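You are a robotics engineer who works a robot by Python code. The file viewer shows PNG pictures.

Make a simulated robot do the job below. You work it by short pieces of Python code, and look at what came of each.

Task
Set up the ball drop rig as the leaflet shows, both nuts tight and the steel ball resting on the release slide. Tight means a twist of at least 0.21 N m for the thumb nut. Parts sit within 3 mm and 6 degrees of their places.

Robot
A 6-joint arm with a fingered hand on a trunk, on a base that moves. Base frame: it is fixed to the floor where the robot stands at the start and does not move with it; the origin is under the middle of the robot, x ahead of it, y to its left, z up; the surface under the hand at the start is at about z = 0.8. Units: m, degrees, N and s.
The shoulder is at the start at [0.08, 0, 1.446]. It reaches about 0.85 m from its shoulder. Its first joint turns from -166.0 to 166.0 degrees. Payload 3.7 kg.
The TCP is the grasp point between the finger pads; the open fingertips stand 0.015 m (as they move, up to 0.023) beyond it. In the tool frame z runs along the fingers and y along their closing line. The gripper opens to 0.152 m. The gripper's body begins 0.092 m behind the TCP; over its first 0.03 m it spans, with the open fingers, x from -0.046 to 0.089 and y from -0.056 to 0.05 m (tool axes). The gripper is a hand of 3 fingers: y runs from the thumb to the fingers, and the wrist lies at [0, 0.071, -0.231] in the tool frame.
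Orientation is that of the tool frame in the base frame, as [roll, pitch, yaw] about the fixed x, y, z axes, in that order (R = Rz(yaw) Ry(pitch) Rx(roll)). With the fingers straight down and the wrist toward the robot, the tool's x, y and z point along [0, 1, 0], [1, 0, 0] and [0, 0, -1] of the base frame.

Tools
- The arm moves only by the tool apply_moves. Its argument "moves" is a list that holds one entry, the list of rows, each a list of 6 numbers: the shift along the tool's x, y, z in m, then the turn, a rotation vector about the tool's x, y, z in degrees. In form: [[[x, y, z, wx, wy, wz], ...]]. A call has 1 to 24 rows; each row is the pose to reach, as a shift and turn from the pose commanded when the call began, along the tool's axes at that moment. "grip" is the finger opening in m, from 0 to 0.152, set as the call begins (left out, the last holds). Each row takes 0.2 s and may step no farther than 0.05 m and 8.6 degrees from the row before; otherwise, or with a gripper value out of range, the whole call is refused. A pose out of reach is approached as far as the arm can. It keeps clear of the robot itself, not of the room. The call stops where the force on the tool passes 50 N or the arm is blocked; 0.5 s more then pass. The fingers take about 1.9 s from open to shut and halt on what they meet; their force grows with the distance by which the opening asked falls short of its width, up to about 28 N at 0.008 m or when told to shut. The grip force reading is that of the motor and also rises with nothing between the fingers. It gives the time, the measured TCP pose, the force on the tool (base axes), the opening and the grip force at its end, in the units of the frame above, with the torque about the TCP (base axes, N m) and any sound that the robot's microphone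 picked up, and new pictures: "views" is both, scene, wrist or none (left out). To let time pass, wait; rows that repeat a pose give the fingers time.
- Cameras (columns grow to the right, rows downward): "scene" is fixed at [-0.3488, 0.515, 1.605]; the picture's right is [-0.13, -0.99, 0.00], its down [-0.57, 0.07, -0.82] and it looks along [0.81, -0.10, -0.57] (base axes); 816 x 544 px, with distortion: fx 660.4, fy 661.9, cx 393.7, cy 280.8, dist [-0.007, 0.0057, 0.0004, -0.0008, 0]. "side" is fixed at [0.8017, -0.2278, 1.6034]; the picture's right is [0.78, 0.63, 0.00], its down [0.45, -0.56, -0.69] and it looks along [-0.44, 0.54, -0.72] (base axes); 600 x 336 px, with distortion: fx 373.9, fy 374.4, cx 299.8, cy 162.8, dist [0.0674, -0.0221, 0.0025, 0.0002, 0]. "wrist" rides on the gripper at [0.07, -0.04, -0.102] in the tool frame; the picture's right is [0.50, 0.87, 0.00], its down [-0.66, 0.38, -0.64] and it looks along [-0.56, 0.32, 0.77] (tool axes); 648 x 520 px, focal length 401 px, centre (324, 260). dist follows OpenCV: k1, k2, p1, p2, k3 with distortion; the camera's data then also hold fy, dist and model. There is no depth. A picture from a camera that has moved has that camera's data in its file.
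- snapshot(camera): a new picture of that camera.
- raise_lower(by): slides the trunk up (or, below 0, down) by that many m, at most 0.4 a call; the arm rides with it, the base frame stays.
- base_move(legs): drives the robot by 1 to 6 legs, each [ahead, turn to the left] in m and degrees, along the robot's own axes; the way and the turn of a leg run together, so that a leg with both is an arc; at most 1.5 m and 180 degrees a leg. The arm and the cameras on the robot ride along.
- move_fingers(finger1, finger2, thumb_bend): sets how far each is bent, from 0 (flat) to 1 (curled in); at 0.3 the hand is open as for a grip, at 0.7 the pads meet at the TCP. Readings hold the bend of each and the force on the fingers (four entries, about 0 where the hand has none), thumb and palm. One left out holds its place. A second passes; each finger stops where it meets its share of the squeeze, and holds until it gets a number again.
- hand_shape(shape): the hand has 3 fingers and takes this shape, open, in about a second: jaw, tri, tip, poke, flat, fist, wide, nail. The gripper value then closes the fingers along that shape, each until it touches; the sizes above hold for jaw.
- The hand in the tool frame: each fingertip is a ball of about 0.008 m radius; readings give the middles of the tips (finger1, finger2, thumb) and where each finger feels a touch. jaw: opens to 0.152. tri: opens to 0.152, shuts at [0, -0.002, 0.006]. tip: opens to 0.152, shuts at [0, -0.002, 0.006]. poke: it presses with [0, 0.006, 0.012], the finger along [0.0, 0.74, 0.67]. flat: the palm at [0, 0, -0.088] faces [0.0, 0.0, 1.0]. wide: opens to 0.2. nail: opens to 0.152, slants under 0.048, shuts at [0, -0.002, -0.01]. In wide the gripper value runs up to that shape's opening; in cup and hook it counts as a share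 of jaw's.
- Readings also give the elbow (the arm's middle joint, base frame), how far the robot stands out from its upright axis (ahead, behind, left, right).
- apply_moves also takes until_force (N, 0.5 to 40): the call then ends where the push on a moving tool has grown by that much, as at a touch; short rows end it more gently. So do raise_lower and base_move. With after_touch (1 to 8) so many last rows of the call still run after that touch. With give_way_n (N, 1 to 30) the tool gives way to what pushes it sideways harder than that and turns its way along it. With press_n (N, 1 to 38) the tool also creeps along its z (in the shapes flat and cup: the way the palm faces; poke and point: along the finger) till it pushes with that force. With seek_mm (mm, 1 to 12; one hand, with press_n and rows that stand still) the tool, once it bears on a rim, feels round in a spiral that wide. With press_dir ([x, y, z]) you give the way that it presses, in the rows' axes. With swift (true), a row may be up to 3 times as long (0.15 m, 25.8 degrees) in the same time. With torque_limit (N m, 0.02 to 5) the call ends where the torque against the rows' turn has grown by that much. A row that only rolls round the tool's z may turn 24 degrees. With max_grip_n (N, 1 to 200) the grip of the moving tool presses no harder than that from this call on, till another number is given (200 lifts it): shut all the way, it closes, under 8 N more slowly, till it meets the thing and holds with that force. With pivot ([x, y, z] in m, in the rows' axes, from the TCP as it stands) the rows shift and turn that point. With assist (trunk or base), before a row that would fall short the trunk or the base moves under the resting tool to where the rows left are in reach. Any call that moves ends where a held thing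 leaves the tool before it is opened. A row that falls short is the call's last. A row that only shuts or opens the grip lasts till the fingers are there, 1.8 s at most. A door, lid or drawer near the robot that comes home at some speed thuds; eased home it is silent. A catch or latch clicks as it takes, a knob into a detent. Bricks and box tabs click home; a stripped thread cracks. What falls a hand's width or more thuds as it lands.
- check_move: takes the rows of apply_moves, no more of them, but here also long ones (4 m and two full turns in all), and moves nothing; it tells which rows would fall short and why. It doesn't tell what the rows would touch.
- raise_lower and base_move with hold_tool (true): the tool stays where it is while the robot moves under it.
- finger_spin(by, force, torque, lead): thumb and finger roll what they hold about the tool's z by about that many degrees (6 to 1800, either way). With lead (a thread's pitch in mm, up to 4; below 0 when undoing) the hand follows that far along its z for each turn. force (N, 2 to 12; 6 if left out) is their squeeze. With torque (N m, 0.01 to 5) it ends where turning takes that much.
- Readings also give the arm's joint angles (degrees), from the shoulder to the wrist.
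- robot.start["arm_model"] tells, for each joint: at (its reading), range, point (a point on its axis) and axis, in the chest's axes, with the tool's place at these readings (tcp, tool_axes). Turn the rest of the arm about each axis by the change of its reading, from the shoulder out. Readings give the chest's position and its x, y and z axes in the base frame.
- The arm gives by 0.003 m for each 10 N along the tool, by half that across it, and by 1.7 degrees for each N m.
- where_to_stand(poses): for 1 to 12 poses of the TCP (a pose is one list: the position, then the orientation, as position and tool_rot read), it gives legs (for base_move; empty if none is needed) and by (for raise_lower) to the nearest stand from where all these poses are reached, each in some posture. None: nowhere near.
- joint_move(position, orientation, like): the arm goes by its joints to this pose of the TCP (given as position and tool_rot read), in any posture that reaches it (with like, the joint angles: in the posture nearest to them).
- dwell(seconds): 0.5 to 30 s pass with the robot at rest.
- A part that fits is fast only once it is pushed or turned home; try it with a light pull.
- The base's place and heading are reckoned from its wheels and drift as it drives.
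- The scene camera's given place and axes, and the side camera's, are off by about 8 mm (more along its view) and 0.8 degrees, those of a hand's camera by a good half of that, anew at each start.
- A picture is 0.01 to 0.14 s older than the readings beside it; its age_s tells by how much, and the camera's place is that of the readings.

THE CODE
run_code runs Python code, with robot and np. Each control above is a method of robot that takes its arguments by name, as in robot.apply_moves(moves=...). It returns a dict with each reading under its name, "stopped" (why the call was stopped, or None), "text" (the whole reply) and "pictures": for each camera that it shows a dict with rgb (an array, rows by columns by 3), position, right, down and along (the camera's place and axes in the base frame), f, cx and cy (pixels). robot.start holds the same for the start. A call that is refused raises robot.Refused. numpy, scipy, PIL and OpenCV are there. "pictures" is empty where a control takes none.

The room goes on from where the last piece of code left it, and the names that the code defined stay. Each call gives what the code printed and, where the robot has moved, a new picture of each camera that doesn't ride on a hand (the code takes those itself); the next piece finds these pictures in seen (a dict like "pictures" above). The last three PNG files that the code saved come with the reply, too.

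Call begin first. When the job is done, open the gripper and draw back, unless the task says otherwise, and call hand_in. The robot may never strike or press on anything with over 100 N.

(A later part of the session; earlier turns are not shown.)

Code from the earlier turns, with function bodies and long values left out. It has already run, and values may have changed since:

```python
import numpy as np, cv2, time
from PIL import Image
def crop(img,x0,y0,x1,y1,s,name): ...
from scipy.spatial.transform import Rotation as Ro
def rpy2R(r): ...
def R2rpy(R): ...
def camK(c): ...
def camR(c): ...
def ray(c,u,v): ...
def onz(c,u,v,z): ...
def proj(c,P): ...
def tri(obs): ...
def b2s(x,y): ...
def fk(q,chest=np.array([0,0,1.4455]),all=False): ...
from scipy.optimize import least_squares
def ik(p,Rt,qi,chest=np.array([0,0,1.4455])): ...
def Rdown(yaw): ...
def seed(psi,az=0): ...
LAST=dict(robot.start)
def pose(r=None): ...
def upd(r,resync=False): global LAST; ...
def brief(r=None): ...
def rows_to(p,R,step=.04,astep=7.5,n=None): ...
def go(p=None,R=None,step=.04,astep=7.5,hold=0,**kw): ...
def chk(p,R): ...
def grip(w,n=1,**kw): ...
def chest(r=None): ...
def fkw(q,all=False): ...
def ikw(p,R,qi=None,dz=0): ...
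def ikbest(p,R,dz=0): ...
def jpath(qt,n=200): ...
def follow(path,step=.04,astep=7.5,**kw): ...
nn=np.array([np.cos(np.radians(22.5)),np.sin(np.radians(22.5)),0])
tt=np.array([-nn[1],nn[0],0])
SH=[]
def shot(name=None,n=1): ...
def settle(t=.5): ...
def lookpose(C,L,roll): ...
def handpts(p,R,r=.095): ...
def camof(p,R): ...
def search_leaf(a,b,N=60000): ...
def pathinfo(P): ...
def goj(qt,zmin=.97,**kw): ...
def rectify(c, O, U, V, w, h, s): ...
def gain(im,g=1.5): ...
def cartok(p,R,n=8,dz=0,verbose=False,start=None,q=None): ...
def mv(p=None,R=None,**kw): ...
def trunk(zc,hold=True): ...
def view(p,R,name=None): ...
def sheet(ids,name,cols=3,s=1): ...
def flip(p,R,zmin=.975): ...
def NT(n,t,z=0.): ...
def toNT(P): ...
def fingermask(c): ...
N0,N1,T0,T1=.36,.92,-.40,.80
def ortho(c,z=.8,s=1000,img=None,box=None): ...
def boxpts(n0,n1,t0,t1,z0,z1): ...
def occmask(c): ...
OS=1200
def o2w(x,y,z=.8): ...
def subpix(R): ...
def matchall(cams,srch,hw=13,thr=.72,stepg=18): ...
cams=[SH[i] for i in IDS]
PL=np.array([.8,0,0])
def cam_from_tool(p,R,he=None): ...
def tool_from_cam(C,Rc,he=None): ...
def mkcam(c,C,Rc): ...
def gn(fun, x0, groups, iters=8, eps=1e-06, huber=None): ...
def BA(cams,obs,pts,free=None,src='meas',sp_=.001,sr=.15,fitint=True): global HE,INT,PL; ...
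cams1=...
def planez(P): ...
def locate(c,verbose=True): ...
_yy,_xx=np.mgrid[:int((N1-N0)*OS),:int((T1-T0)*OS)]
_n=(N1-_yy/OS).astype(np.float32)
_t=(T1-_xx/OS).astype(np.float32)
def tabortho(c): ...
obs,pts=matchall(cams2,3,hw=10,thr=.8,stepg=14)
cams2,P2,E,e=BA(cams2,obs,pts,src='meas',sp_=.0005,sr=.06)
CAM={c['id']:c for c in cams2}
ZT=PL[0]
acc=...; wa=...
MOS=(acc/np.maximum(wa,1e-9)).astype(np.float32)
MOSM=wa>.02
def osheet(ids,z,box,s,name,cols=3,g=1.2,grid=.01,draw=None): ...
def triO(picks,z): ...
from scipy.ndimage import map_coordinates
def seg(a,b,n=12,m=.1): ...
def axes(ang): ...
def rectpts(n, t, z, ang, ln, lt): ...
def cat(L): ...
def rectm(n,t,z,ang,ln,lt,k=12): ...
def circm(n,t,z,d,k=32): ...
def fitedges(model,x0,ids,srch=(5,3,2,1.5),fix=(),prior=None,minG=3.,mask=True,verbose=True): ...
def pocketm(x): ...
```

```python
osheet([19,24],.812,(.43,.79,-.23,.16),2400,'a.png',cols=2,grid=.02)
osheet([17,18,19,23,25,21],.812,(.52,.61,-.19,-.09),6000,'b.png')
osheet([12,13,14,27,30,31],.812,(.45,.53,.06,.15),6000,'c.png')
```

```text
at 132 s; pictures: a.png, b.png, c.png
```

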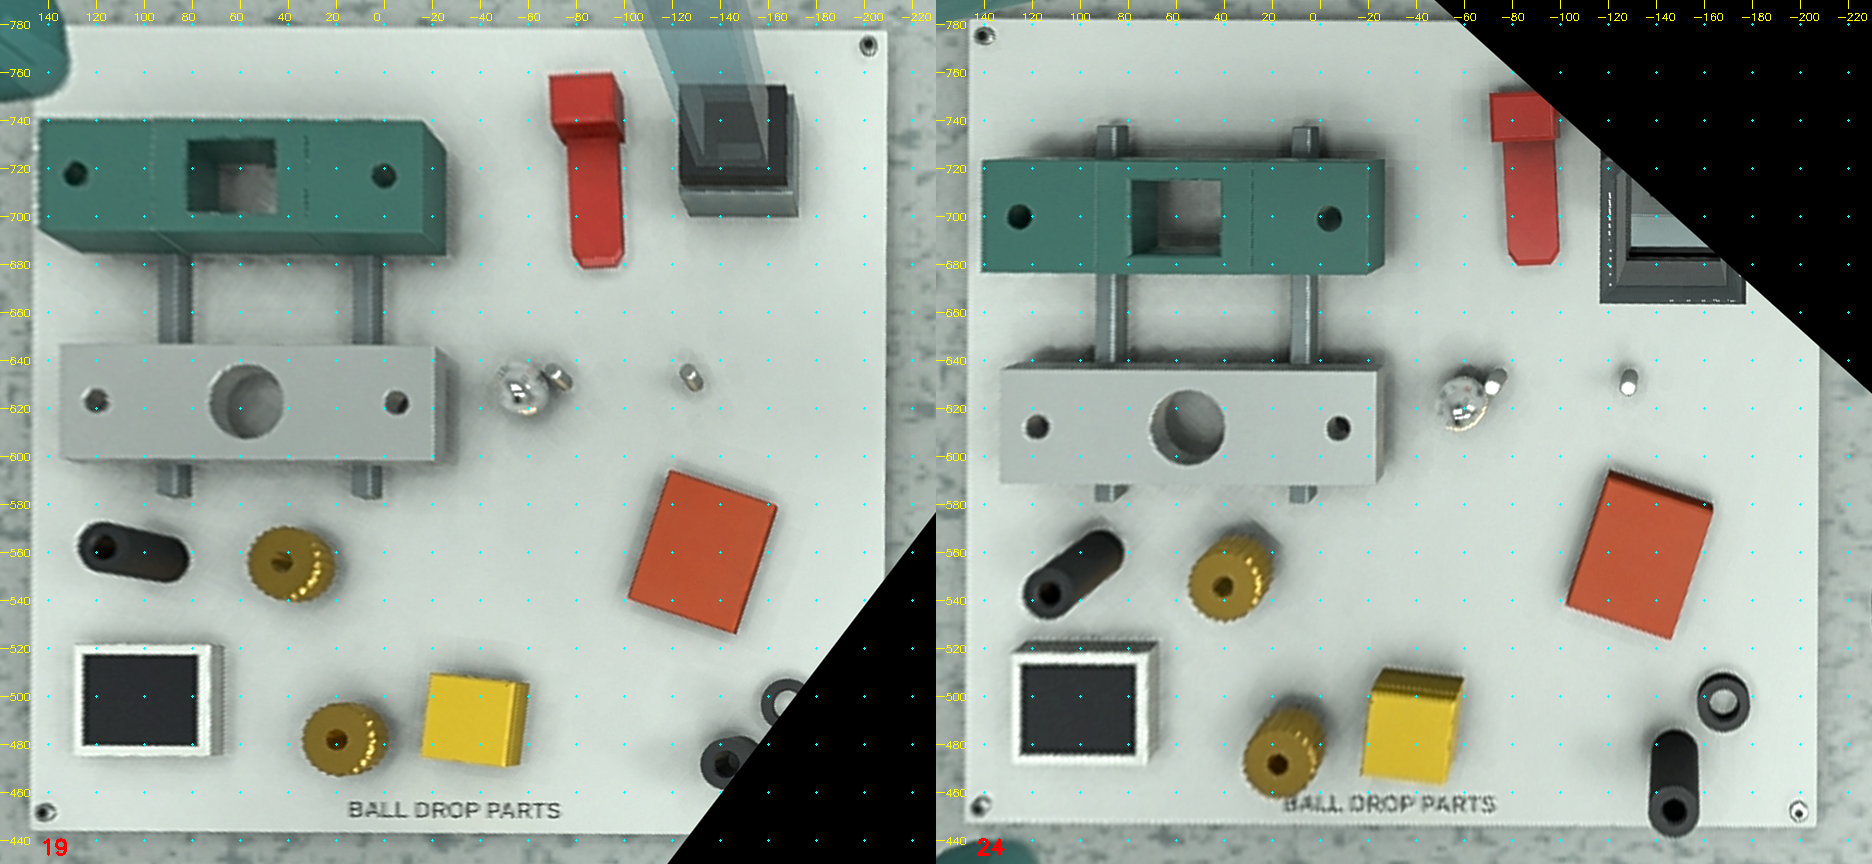

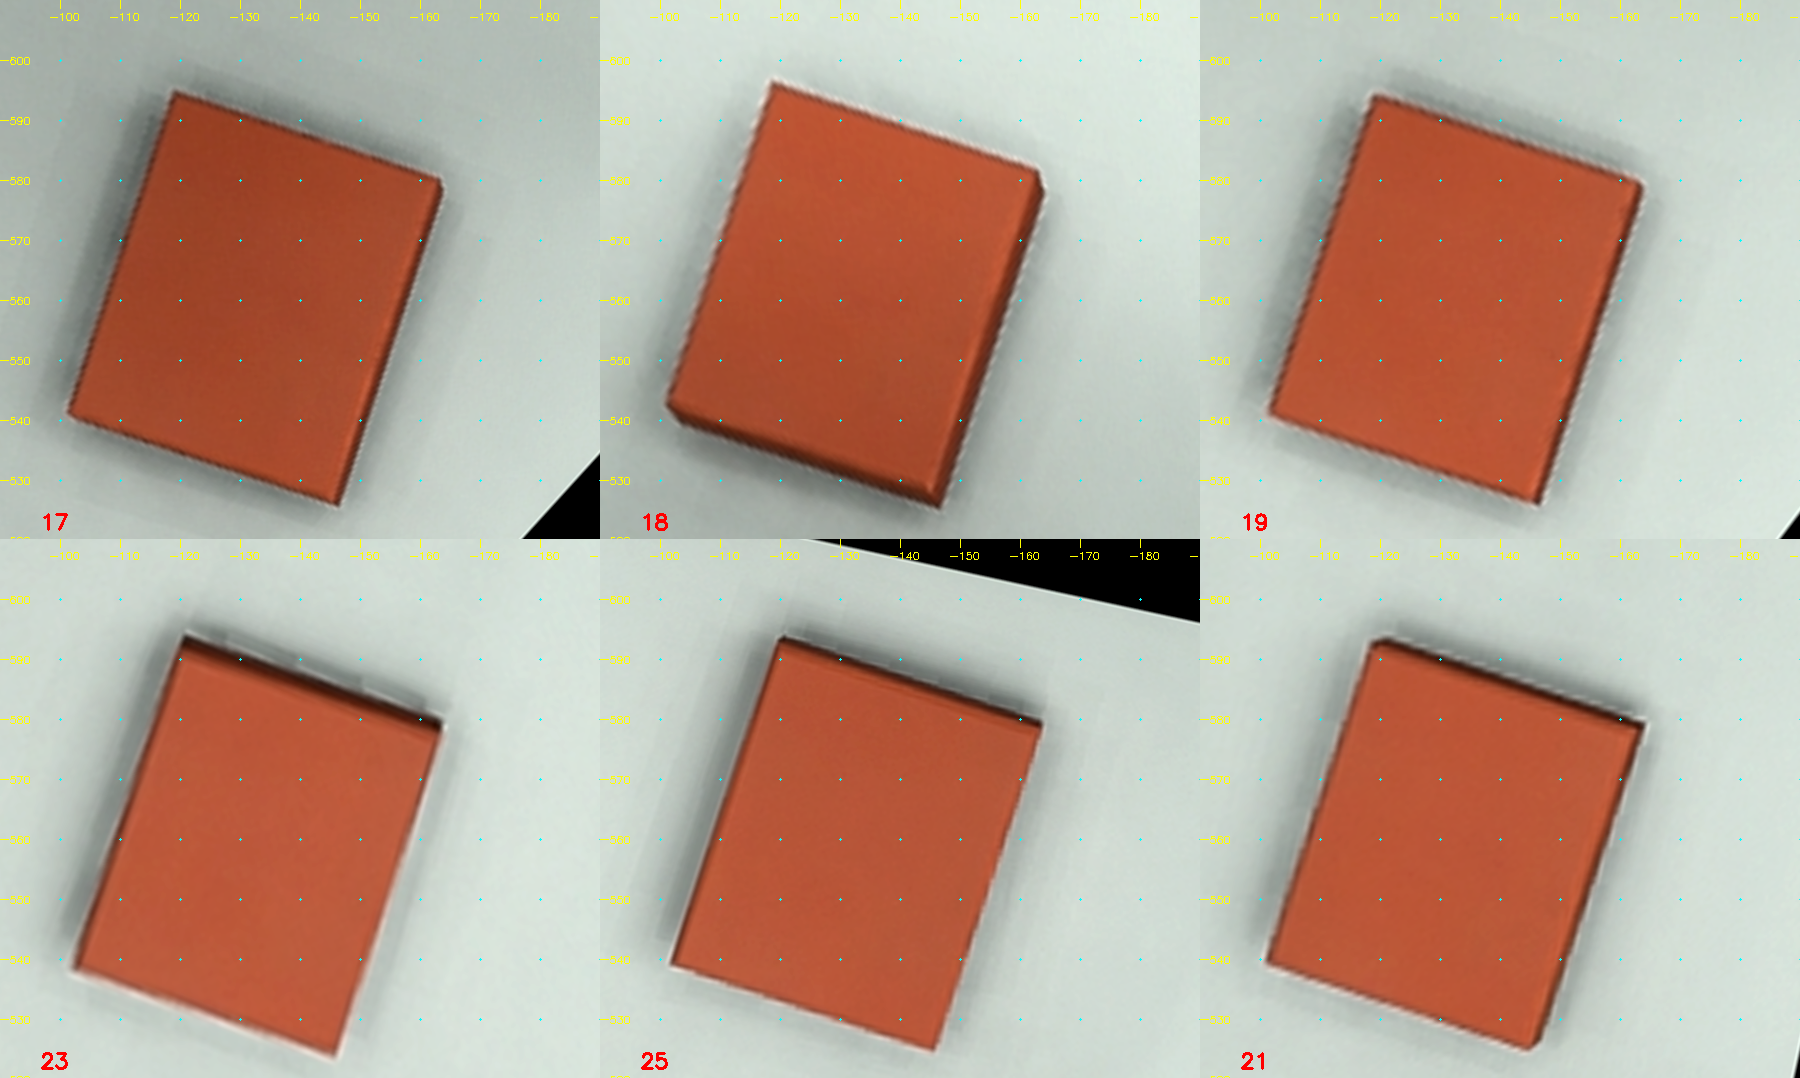

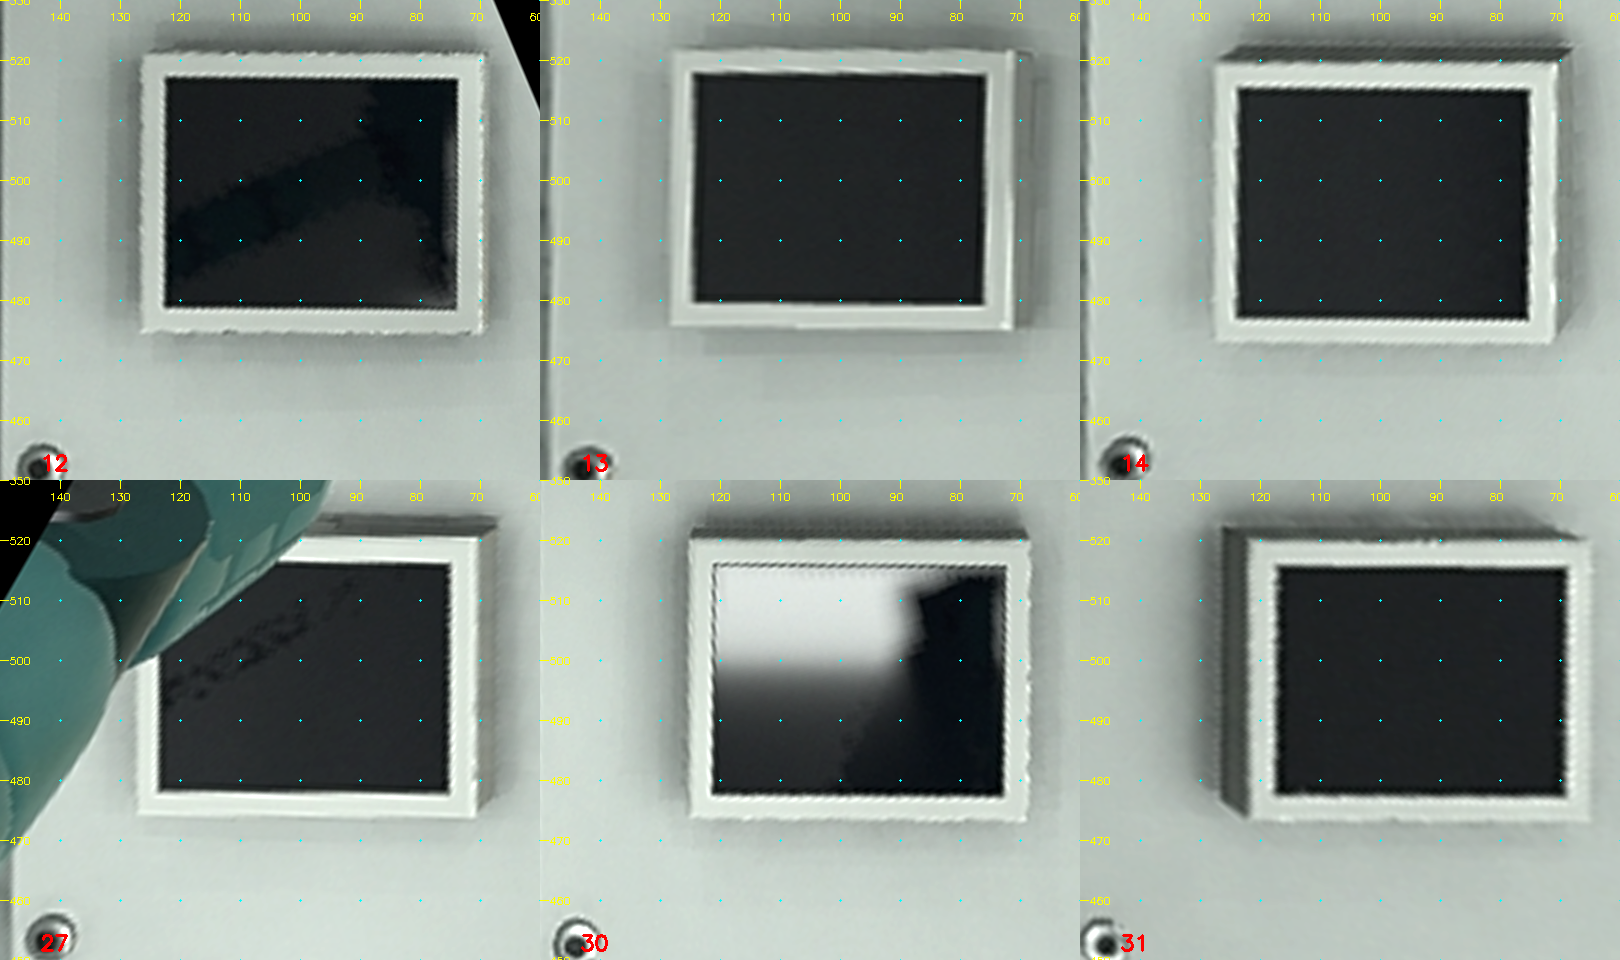

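```python
import inspect
def fitedges(model,x0,ids,srch=(5,3,2,1.5),fix=(),prior=None,minG=3.,verbose=True,name=''):
    x=np.array(x0,float);cs=[CAM[i] if np.isscalar(i) else i for i in ids];fr=[j for j in range(len(x)) if j not in fix]
    M=model if len(inspect.signature(model).parameters)>=2 else (lambda x,c:model(x))
    ims=[cv2.GaussianBlur(c['rgb'].astype(np.float32),(0,0),.6) for c in cs]
    for sr in srch:
        D=[]
        for c,im in zip(cs,ims):
            o_=M(x,c);X,T=o_[:2];vis=o_[2] if len(o_)>2 else True
            uv=proj(c,X);tg=proj(c,X+T*1e-4)-uv;tg/=np.linalg.norm(tg,axis=1)[:,None]+1e-12;nr=np.c_[-tg[:,1],tg[:,0]]
            s=np.arange(-sr-.5,sr+.51,.25);S=uv[:,None]+s[None,:,None]*nr[:,None]
            pr=np.stack([sum(map_coordinates(im[...,k],[S[...,1]+o*tg[:,1:],S[...,0]+o*tg[:,:1]],order=1,mode='nearest') for o in(-1,0,1))/3 for k in range(3)],-1)
            g=np.linalg.norm(pr[:,4:]-pr[:,:-4],axis=2);ss=s[2:-2];j=(g*np.exp(-.5*(ss/sr)**2)).argmax(1);ar=np.arange(len(j))
            for _ in range(3):
                jm=np.clip(j-1,0,len(ss)-1);jp=np.clip(j+1,0,len(ss)-1);j=np.where(g[ar,jp]>g[ar,j],jp,np.where(g[ar,jm]>g[ar,j],jm,j))
            ok=vis&(j>0)&(j<len(ss)-1)&(g[ar,j]>minG)&(uv>4).all(1)&(uv<np.array(im.shape[1::-1])-5).all(1)&((X-c['position'])@c['along']>.03)
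            if 'fm' in c: ok&=~c['fm'][np.clip(uv[:,1],0,im.shape[0]-1).astype(int),np.clip(uv[:,0],0,im.shape[1]-1).astype(int)]
            j=np.clip(j,1,len(ss)-2);a,b,cc=g[ar,j-1],g[ar,j],g[ar,j+1];off=ss[j]+.25*np.clip((a-cc)/(2*(a-2*b+cc)-1e-9),-1,1)
            D.append((ok,uv+off[:,None]*nr,nr))
        def f(y):
            xx=x.copy();xx[fr]=y+xb
            r=[(((proj(c,M(xx,c)[0])-q)*nr).sum(1))[ok] for c,(ok,q,nr) in zip(cs,D)]
            if prior is not None: r.append((xx-np.array(x0))/np.array(prior)*.3)
            return np.concatenate(r)
        xb=x[fr]-1;s=least_squares(f,np.ones(len(fr)),loss='cauchy',f_scale=max(.3,sr/4),diff_step=1e-4);x[fr]=s.x+xb
    if verbose: print(name,np.round(x,2),'n',[int(d[0].sum()) for d in D],'med px',np.round(np.median(abs(s.fun)),2))
    fitedges.D=D
    return x
def prism(top,h,c,k=12,sil=False,up=np.array([0,0,1.])):
    # top: closed list of corners; edges of top, and of the bottom where seen
    L=[];V=[];cen=np.mean(top[:-1],0)
    for a,b in zip(top[:-1],top[1:]):
        nr=np.cross(b-a,up);nr*=np.sign(nr@(a-cen));nr/=np.linalg.norm(nr);v=(c['position']-a)@nr/np.linalg.norm(c['position']-a)
        L+=[seg(a,b,k),seg(a-up*h,b-up*h,k)];V+=[(v<0) or (not sil and v>.25)]*k+[v>0.0]*k
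    X,T=cat(L);return X,T,np.array(V)
def boxm(x,c,sil=False): return prism(rectpts(*x[:6]),x[6]/1000,c,sil=sil)
PAD=fitedges(lambda x,c:boxm(x,c,True),[559.8,-132.6,813,-18,56,46,7],[17,18,19,21,23,24,25,28,29],name='pad')
SPEC=fitedges(lambda x:rectm(*x),[497.5,98,815,-1,38,48],[12,13,14,27,28,31,33],name='spec glass')
SPECB=fitedges(boxm,[*SPEC[:4],46,56,8],[12,13,14,27,28,30,31,33],srch=(2,1.5),name='spec')
TRAY=fitedges(lambda x,c:boxm(x,c),[612,-31,807,-.3,334,354,6],[1,13,14,15,19,21,22,24,25,26,27,28,30,31,33,34,35],name='tray')
for nm,pk in dict(greyL=[(19,623,120.5),(24,612,118)],greyR=[(19,622.5,-5),(24,612,-7.5)],greenL=[(19,718,128.5),(24,700,125.5)],greenR=[(19,717.5,0),(24,699,-4)],sp1=[(19,562,116.5),(24,543,113)],nut1=[(19,556,42),(24,545.5,40.5)],nut2=[(19,482,19.5),(24,471.5,17.5)],sp2=[(19,472,-143),(24,452.5,-147.5)],ball=[(19,627,-58),(24,622.5,-59.5)],capc=[(19,509.5,-19),(24,503,-21)],slideh=[(19,759,-69),(24,751,-70.5)],pin=[(19,634,-71.5),(24,628,-72)]).items(): print(nm,triO(pk,.812))
```

```text
pad [ 559.79 -133.    815.5   -18.36   56.08   46.18    5.49] n [48, 48, 48, 48, 48, 48, 48, 48, 48] med px 0.13
spec glass [498.48  96.93 816.52  -0.32  37.66  47.76] n [48, 48, 48, 43, 48, 48, 48] med px 0.14
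spec [498.37  96.86 816.03  -0.2   45.72  55.8    6.72] n [40, 58, 72, 50, 49, 60, 60, 60] med px 0.16
tray [612.28 -28.72 808.2   -0.3  339.27 359.56   0.03] n [32, 18, 16, 16, 42, 38, 30, 37, 16, 13, 14, 21, 15, 35, 30, 52, 40] med px 0.13
greyL (array([617.8119, 106.481 , 824.8144]), [[-0.1, -0.1], [-0.1, 0.2]])
greyR (array([617.5842, -13.4009, 824.2452]), [[-0.1, -0.1], [-0.1, 0.1]])
greenL (array([703.3761, 105.7602, 832.8054]), [[0.1, 0.1], [0.1, -0.1]])
greenR (array([702.5104, -14.7379, 833.3209]), [[0.0, 0.0], [0.0, -0.0]])
sp1 (array([557.5947,  94.0811, 833.0699]), [[-0.0, -0.0], [-0.0, 0.0]])
nut1 (array([553.7407,  32.4977, 823.8488]), [[0.1, 0.2], [0.1, -0.2]])
nut2 (array([482.5224,  10.6918, 823.7468]), [[0.0, 0.0], [0.0, -0.0]])
sp2 (array([ 473.5977, -147.9218,  833.0535]), [[0.1, 0.1], [0.1, -0.1]])
ball (array([624.7396, -61.0053, 817.4657]), [[-0.2, -0.2], [-0.1, 0.2]])
capc (array([509.2152, -24.1498, 819.6837]), [[-0.2, -0.2], [-0.1, 0.2]])
slideh (array([750.9269, -73.371 , 821.6658]), [[0.2, 0.1], [0.1, -0.3]])
pin (array([630.9434, -74.2886, 818.9223]), [[0.3, 0.3], [0.3, -0.5]])
at 132 s; pictures: none, as the robot has not moved
```

```python
def off(x,a,b):
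    an=np.radians(x[3]);return x[0]+a*np.cos(an)-b*np.sin(an),x[1]+a*np.sin(an)+b*np.cos(an)
def greym(x): return cat([circm(*off(x,0,60),x[2],x[4],16),circm(*off(x,0,-60),x[2],x[4],16),circm(x[0],x[1],x[2],x[5]),rectm(*x[:4],x[6],x[7])])
GREY=fitedges(greym,[617.7,46.5,824.5,-.3,9.5,30,45,150],[13,14,15,16,20,22,23,24,28,29,31],name='grey')
def greenm(x): return cat([circm(*off(x,0,60),x[2],x[4],16),circm(*off(x,0,-60),x[2],x[4],16),rectm(*x[:4],x[5],x[8],6),rectm(*x[:4],x[6],x[7])])
GREEN=fitedges(greenm,[703,45.5,833,-.3,9.5,30,44,150,35],[1,14,15,16,20,21,22,24,29],name='green')
def ringm(x): return cat([circm(*x[:4]),circm(*x[:3],x[4],16)])
SP1=fitedges(ringm,[557.6,94.1,833,18,9],[12,13,14,15,28,29,31,33],srch=(2,1.5),name='sp1')
SP2=fitedges(ringm,[473.6,-147.9,833,18,9],[18,21,23,24,25,26,27,30],srch=(2,1.5),name='sp2')
NUT1=fitedges(ringm,[553.7,32.5,823.8,28,8],[13,14,16,22,27,28,29,30,31],srch=(2,1.5),name='nut1')
NUT2=fitedges(ringm,[482.5,10.7,823.8,28,8],[13,14,16,22,25,26,27,28,30],srch=(2,1.5),name='nut2')
osheet([17,18,22,26,27,30],.8205,(.455,.525,-.08,.035),5500,'a.png')
osheet([1,16,20,22,24,29],.812,(.67,.77,-.13,-.045),7000,'b.png')
osheet([16,17,22,23,28,29],.818,(.595,.655,-.10,-.02),7000,'c.png')
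```

```text
grey [617.75  46.34 824.56  -0.33   9.54  29.98  45.53 149.9 ] n [109, 77, 76, 109, 112, 112, 111, 109, 112, 112, 107] med px 0.17
green [702.74  45.75 832.67  -0.33   9.42  28.91  43.83 150.01  34.67] n [104, 65, 71, 103, 103, 101, 102, 103, 43] med px 0.18
sp1 [557.65  93.93 833.52  19.98   9.59] n [46, 37, 44, 44, 46, 43, 46, 48] med px 0.21
sp2 [ 473.4  -147.61  833.16   19.91    9.57] n [47, 46, 46, 46, 46, 42, 46, 47] med px 0.25
nut1 [553.62  33.03 823.84  27.51   8.37] n [43, 47, 41, 45, 39, 48, 48, 45, 48] med px 0.31
nut2 [482.38  11.02 823.53  28.34   8.46] n [45, 42, 43, 47, 43, 33, 47, 47, 46] med px 0.39
at 132 s; pictures: a.png, b.png, c.png
```

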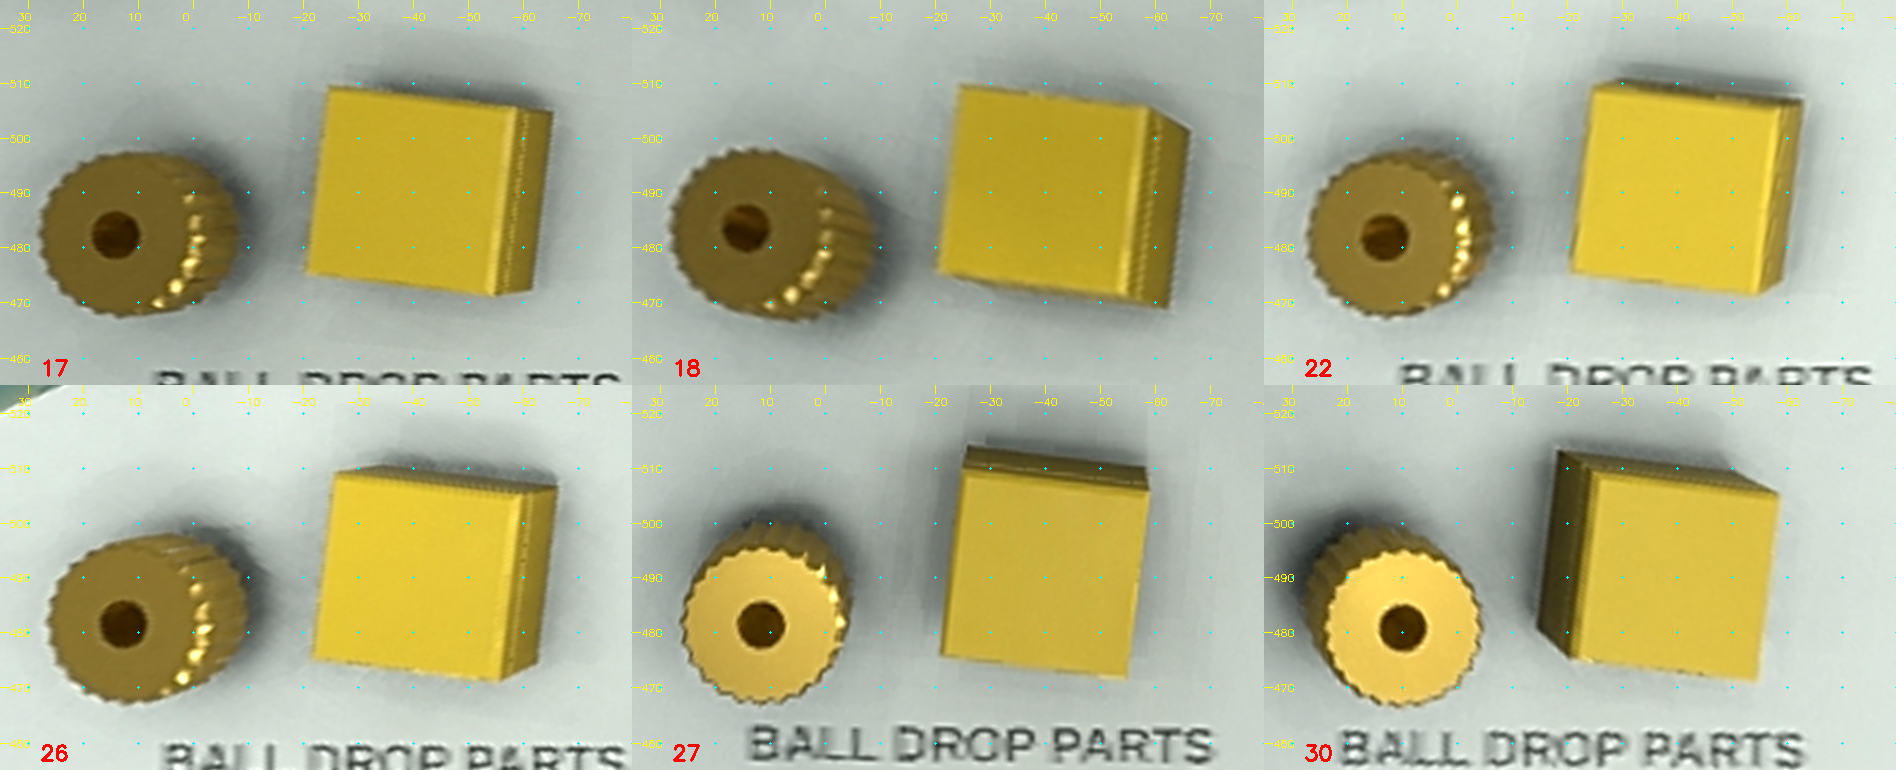

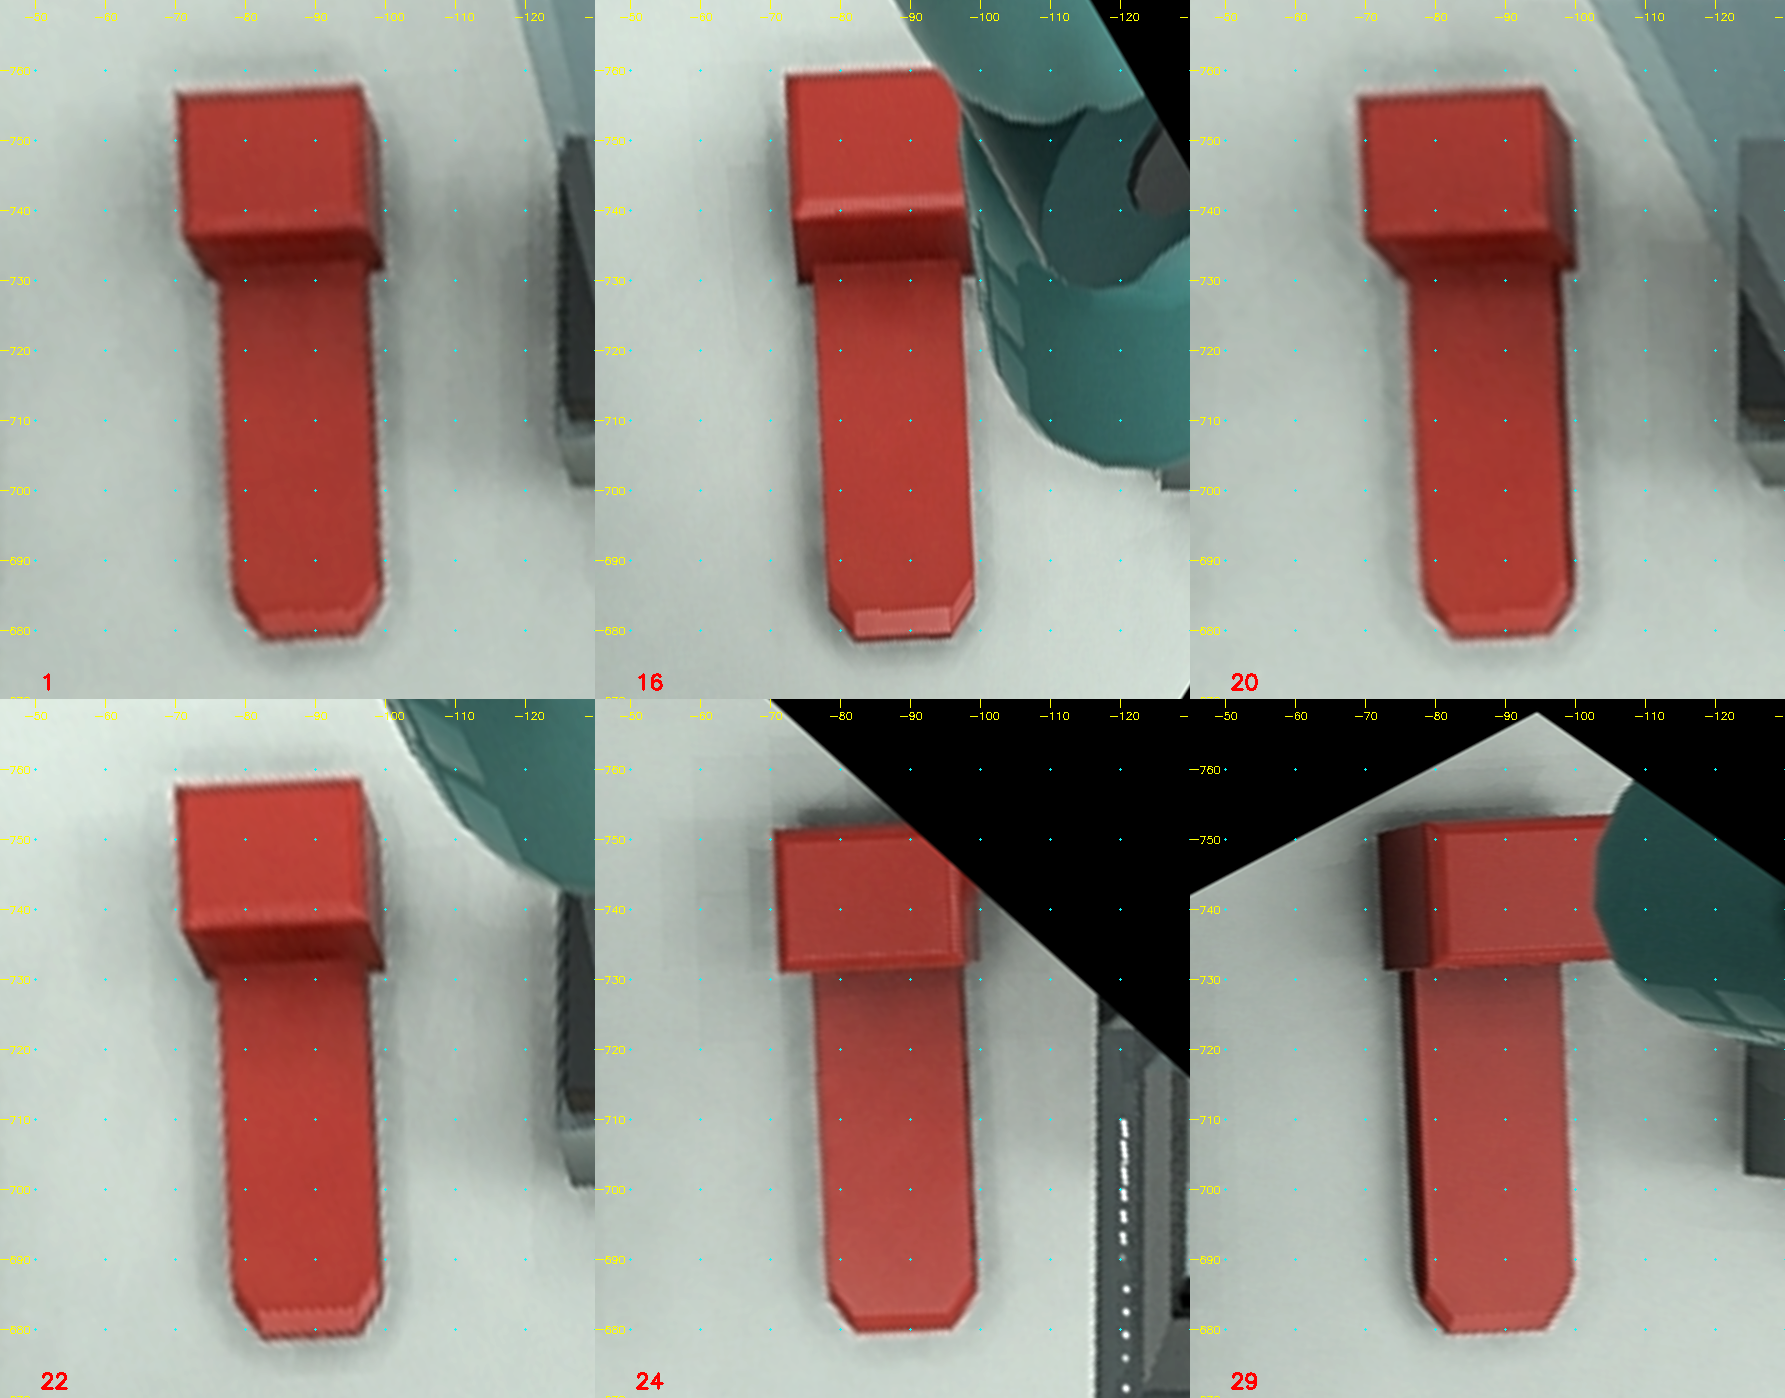

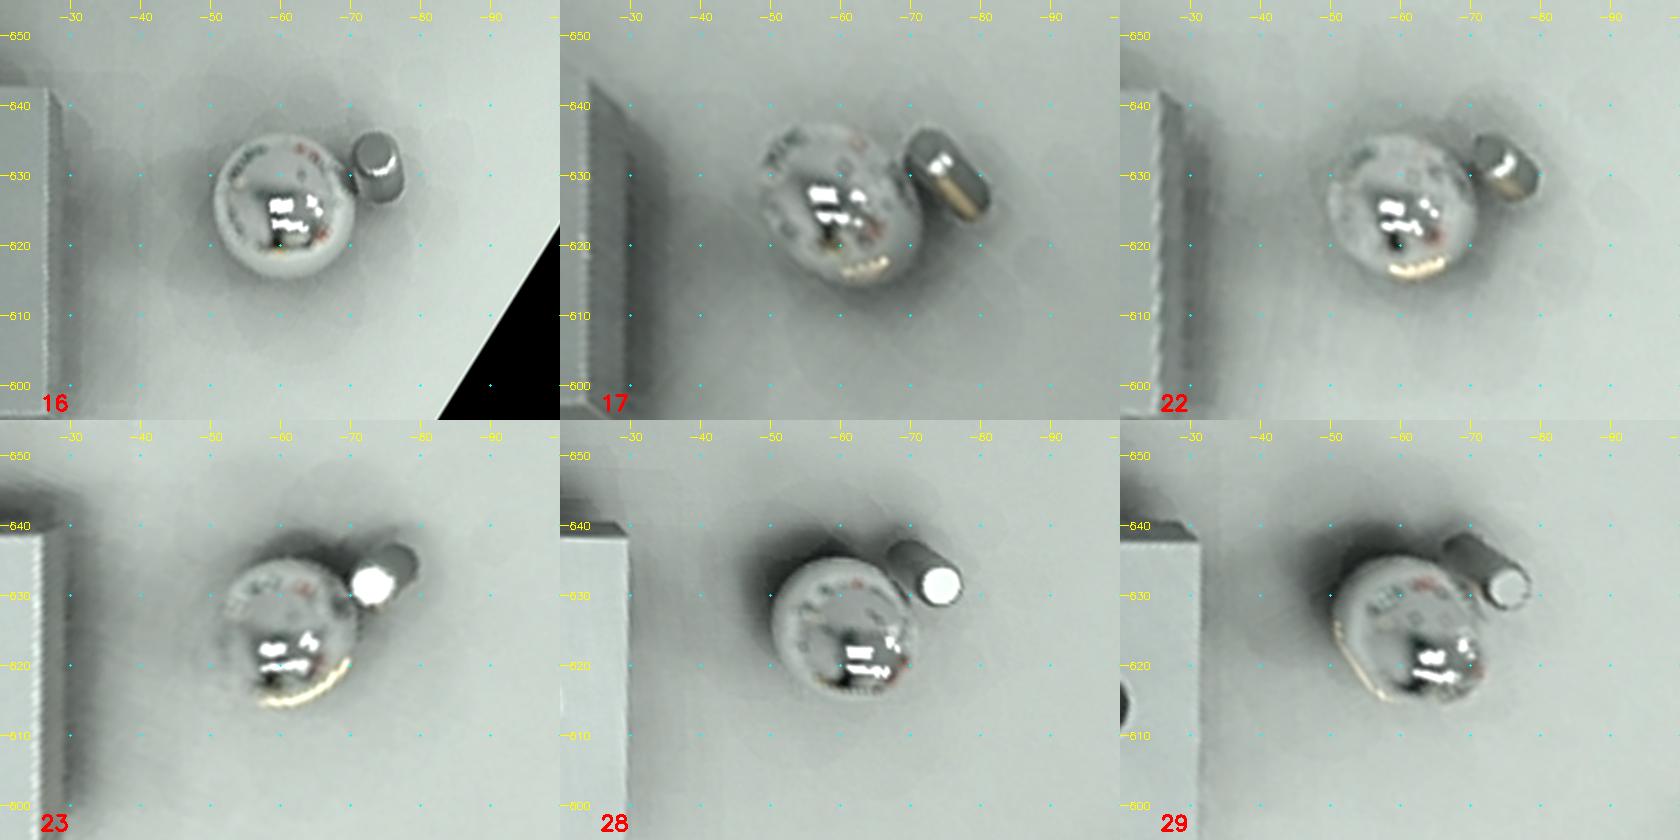

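```python
mv([.43,.30,.96],20)
def W(x,y,z=None): return NT(x/1000,y/1000,(z or 0)/1000)
def drawtips(c,s=3,box=(100,60,560,360)):
    x0,y0,x1,y1=box;im=cv2.resize(gain(c['rgb'][y0:y1,x0:x1],1.4),None,fx=s,fy=s,interpolation=cv2.INTER_CUBIC)
    cc=mkcam(c,*cam_from_tool(np.zeros(3),np.eye(3)))
    for tp in c['tips']:
        u=proj(cc,tp)[0];d=(tp-cc['position'])@cc['along'];q=((u-[x0,y0]+.5)*s).astype(int)
        cv2.circle(im,tuple(q),int(.008/d*401*s),(255,255,0),1);cv2.circle(im,tuple(q),2,(255,0,0),-1)
    return im
ims=[]
for sh,w_ in [('tri',.06),('tri',.03),('jaw',.03),('nail',.04)]:
    if LAST['shape']!=sh: upd(robot.hand_shape(shape=sh))
    grip(w_,3);settle();c=shot();print(LAST['opening'],LAST['fingertips'],LAST['bend']);ims.append(drawtips(c,2))
Image.fromarray(np.vstack([np.hstack(ims[:2]),np.hstack(ims[2:])])).save('a.png')
upd(robot.hand_shape(shape='tri'));grip(.06,3)
s=robot.snapshot(camera='scene')['pictures']['scene'];u=proj(s,pose()[0])[0].astype(int)
crop(s['rgb'],u[0]-70,u[1]-110,u[0]+70,u[1]+30,7,'b.png')
```

```text
0.061 [[0.0327, 0.0189, 0.006], [-0.0331, 0.0193, 0.0052], [0.0007, -0.0379, 0.0063]] [0.54, 0.54, 0.54]
0.0295 [[0.0202, 0.0106, 0.0064], [-0.0203, 0.0109, 0.0064], [0.0003, -0.0229, 0.0064]] [0.62, 0.63, 0.62]
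0.0282 [[0.0207, 0.0115, 0.0063], [-0.0201, 0.0114, 0.0056], [-0.0001, -0.0226, 0.0063]] [0.62, 0.62, 0.62]
0.039 [[0.0233, 0.0138, -0.0094], [-0.0249, 0.0146, -0.0102], [0.0, -0.0288, -0.0104]] [0.64, 0.65, 0.51]
at 151 s; pictures: scene, side, a.png, b.png
```

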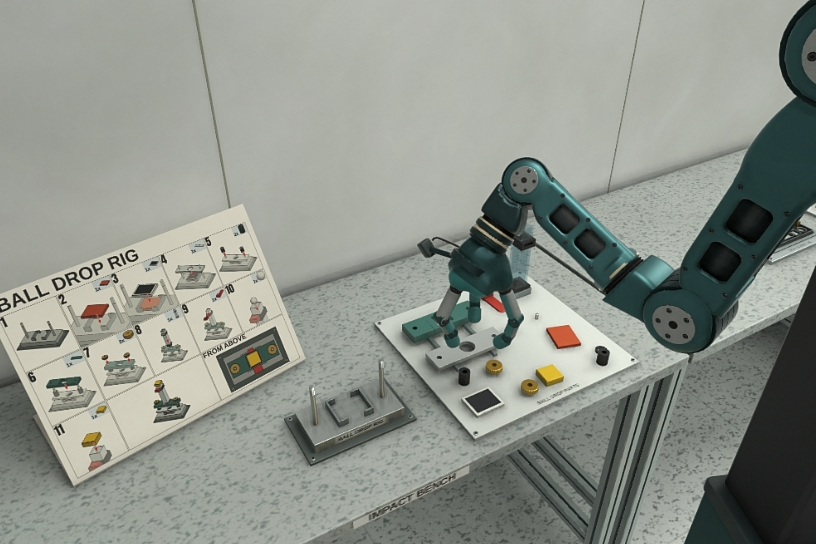

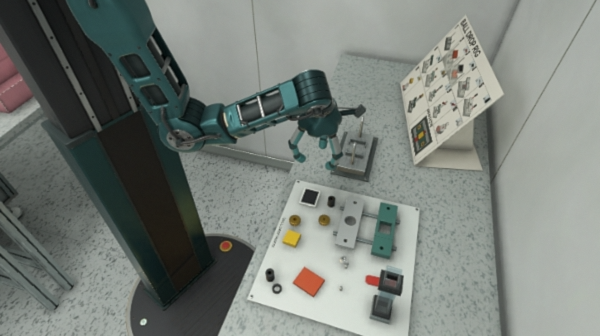

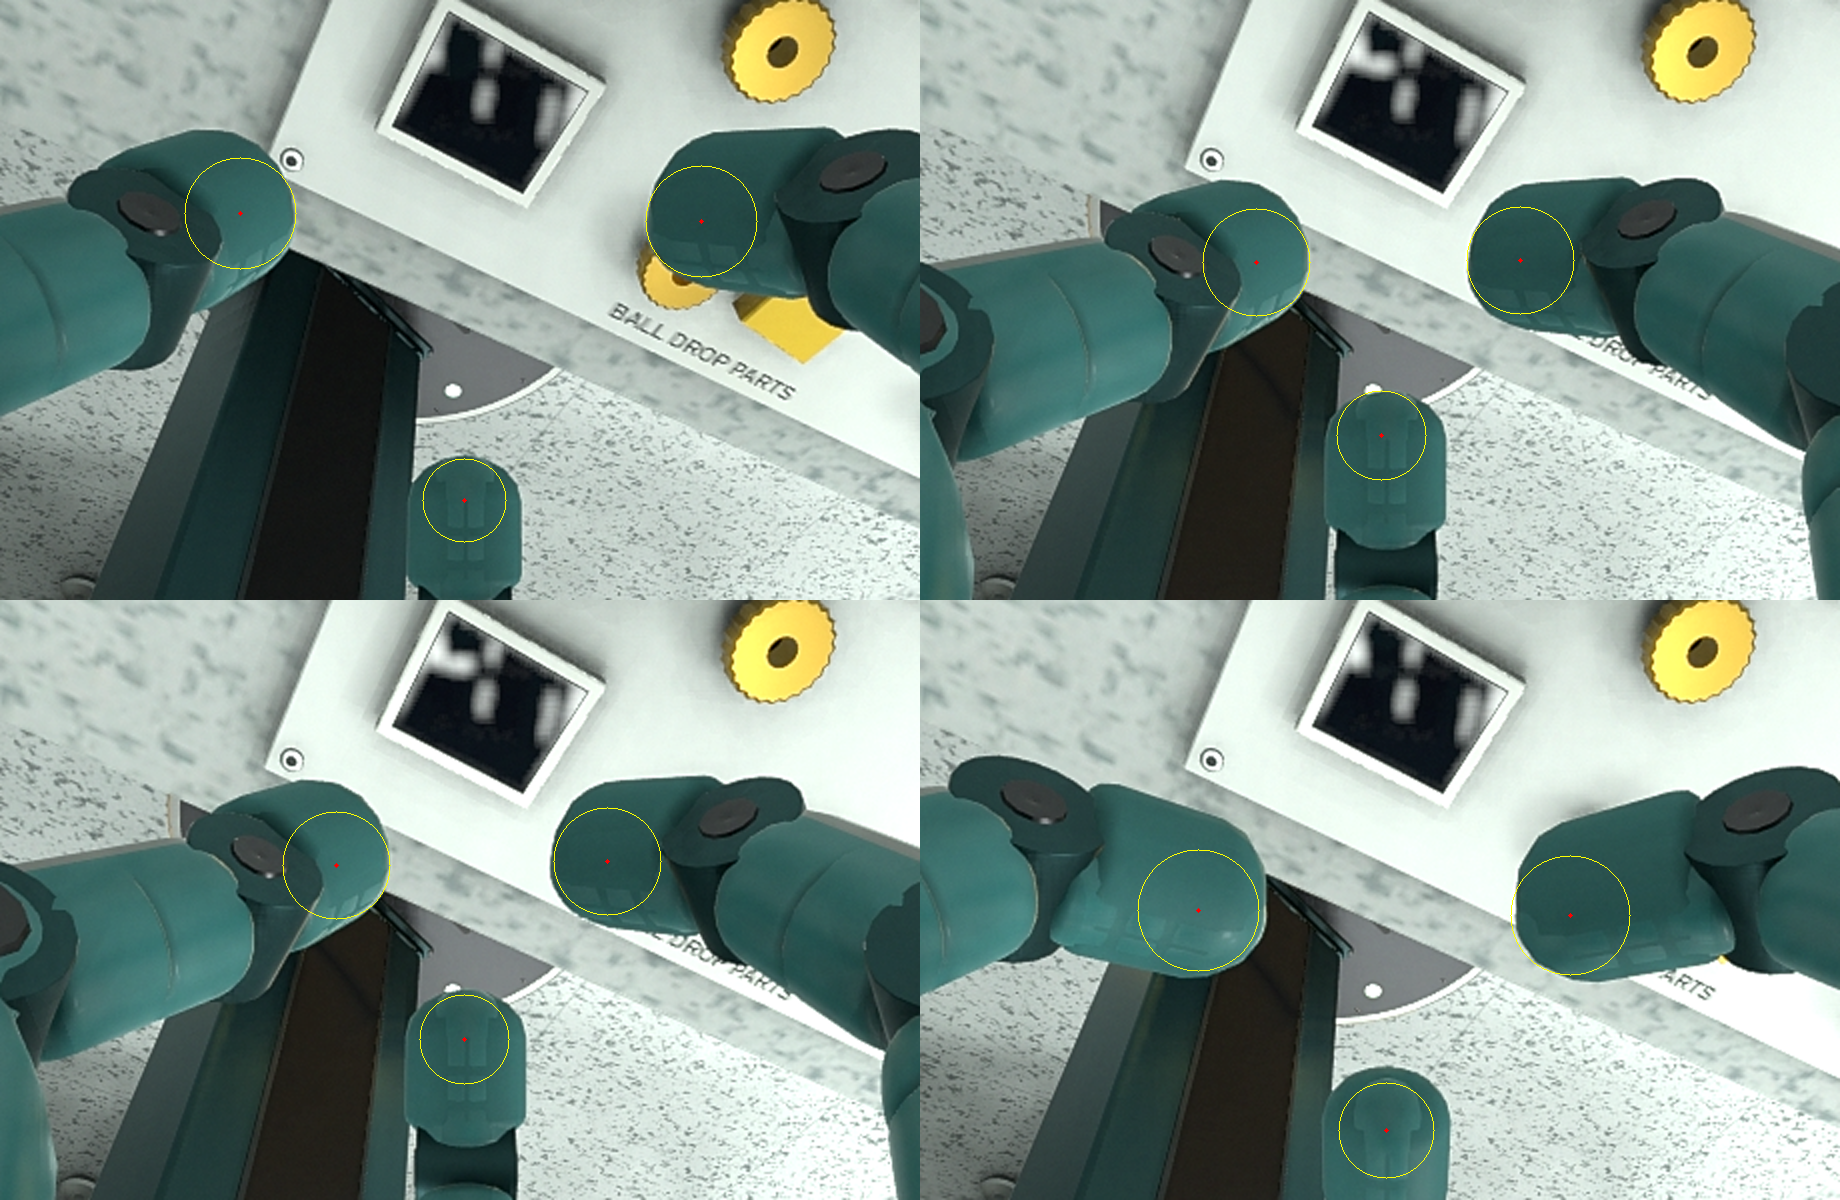

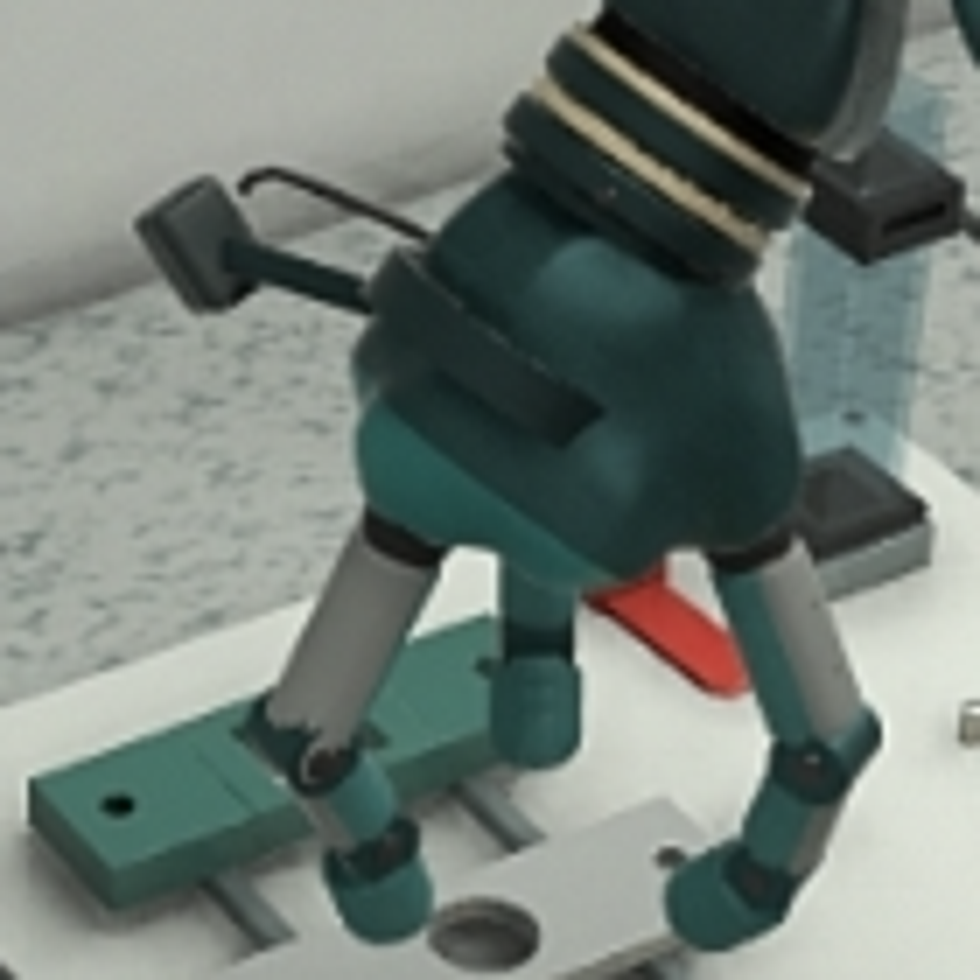

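```python
B=22.5
def Rb(y): return Rdown(y+B)
def bpose(r=None):
    p,R=pose(r); return toNT(p)*1000,R2rpy(R)[2]-B
def look(name=None,v=True,n=1):
    settle();c=shot(name,n);return locate(c,v)
def tipsw(c=None):
    p,R=c['tool'] if c is not None else pose(); T=c['tips'] if c is not None else np.array(LAST['fingertips']); return toNT(T@R.T+p)*1000
grip(.08)
mv(W(560,60,1010),Rb(-25))
flip(W(560,-40,1010),Rb(-150))
trunk(1.40);brief()
yp=PAD[3]+180
def at(n,t,z,yaw,dx=0,dy=0):
    R=Rb(yaw);return W(n,t,z)+R@np.array([dx,dy,0])/1000
pg=at(PAD[0],PAD[1],825,yp,0,-6.5)
print(cartok(pg+[0,0,.05],Rb(yp),verbose=True),ikw(pg,Rb(yp)))
```

```text
flip lift 0 (np.float64(0.979), np.float64(0.202))
t 162.6 pos [0.5317, 0.1768, 1.0103] rot [179.9, 0.0, -127.4] F [-0.1, 0.1, 0.9] T [0.0, -0.03, 0.02] open 0.0793 gf 0.0 ff [0.0, 0.1, 0.0, 0.0, 0.1, 0.0] q [-34.6, 15.0, 0.0, 119.7, -41.6, -113.4, -132.6]  
[ -19.0115   14.6442    0.       88.2261  -41.1809 -109.2507  -87.1828] (array([ -19.0125,   14.6774,    0.    ,   77.3077,  -39.2793, -100.9296,  -79.9063]), np.float64(1.9765570621339775e-13))
at 163 s; pictures: scene, side
```

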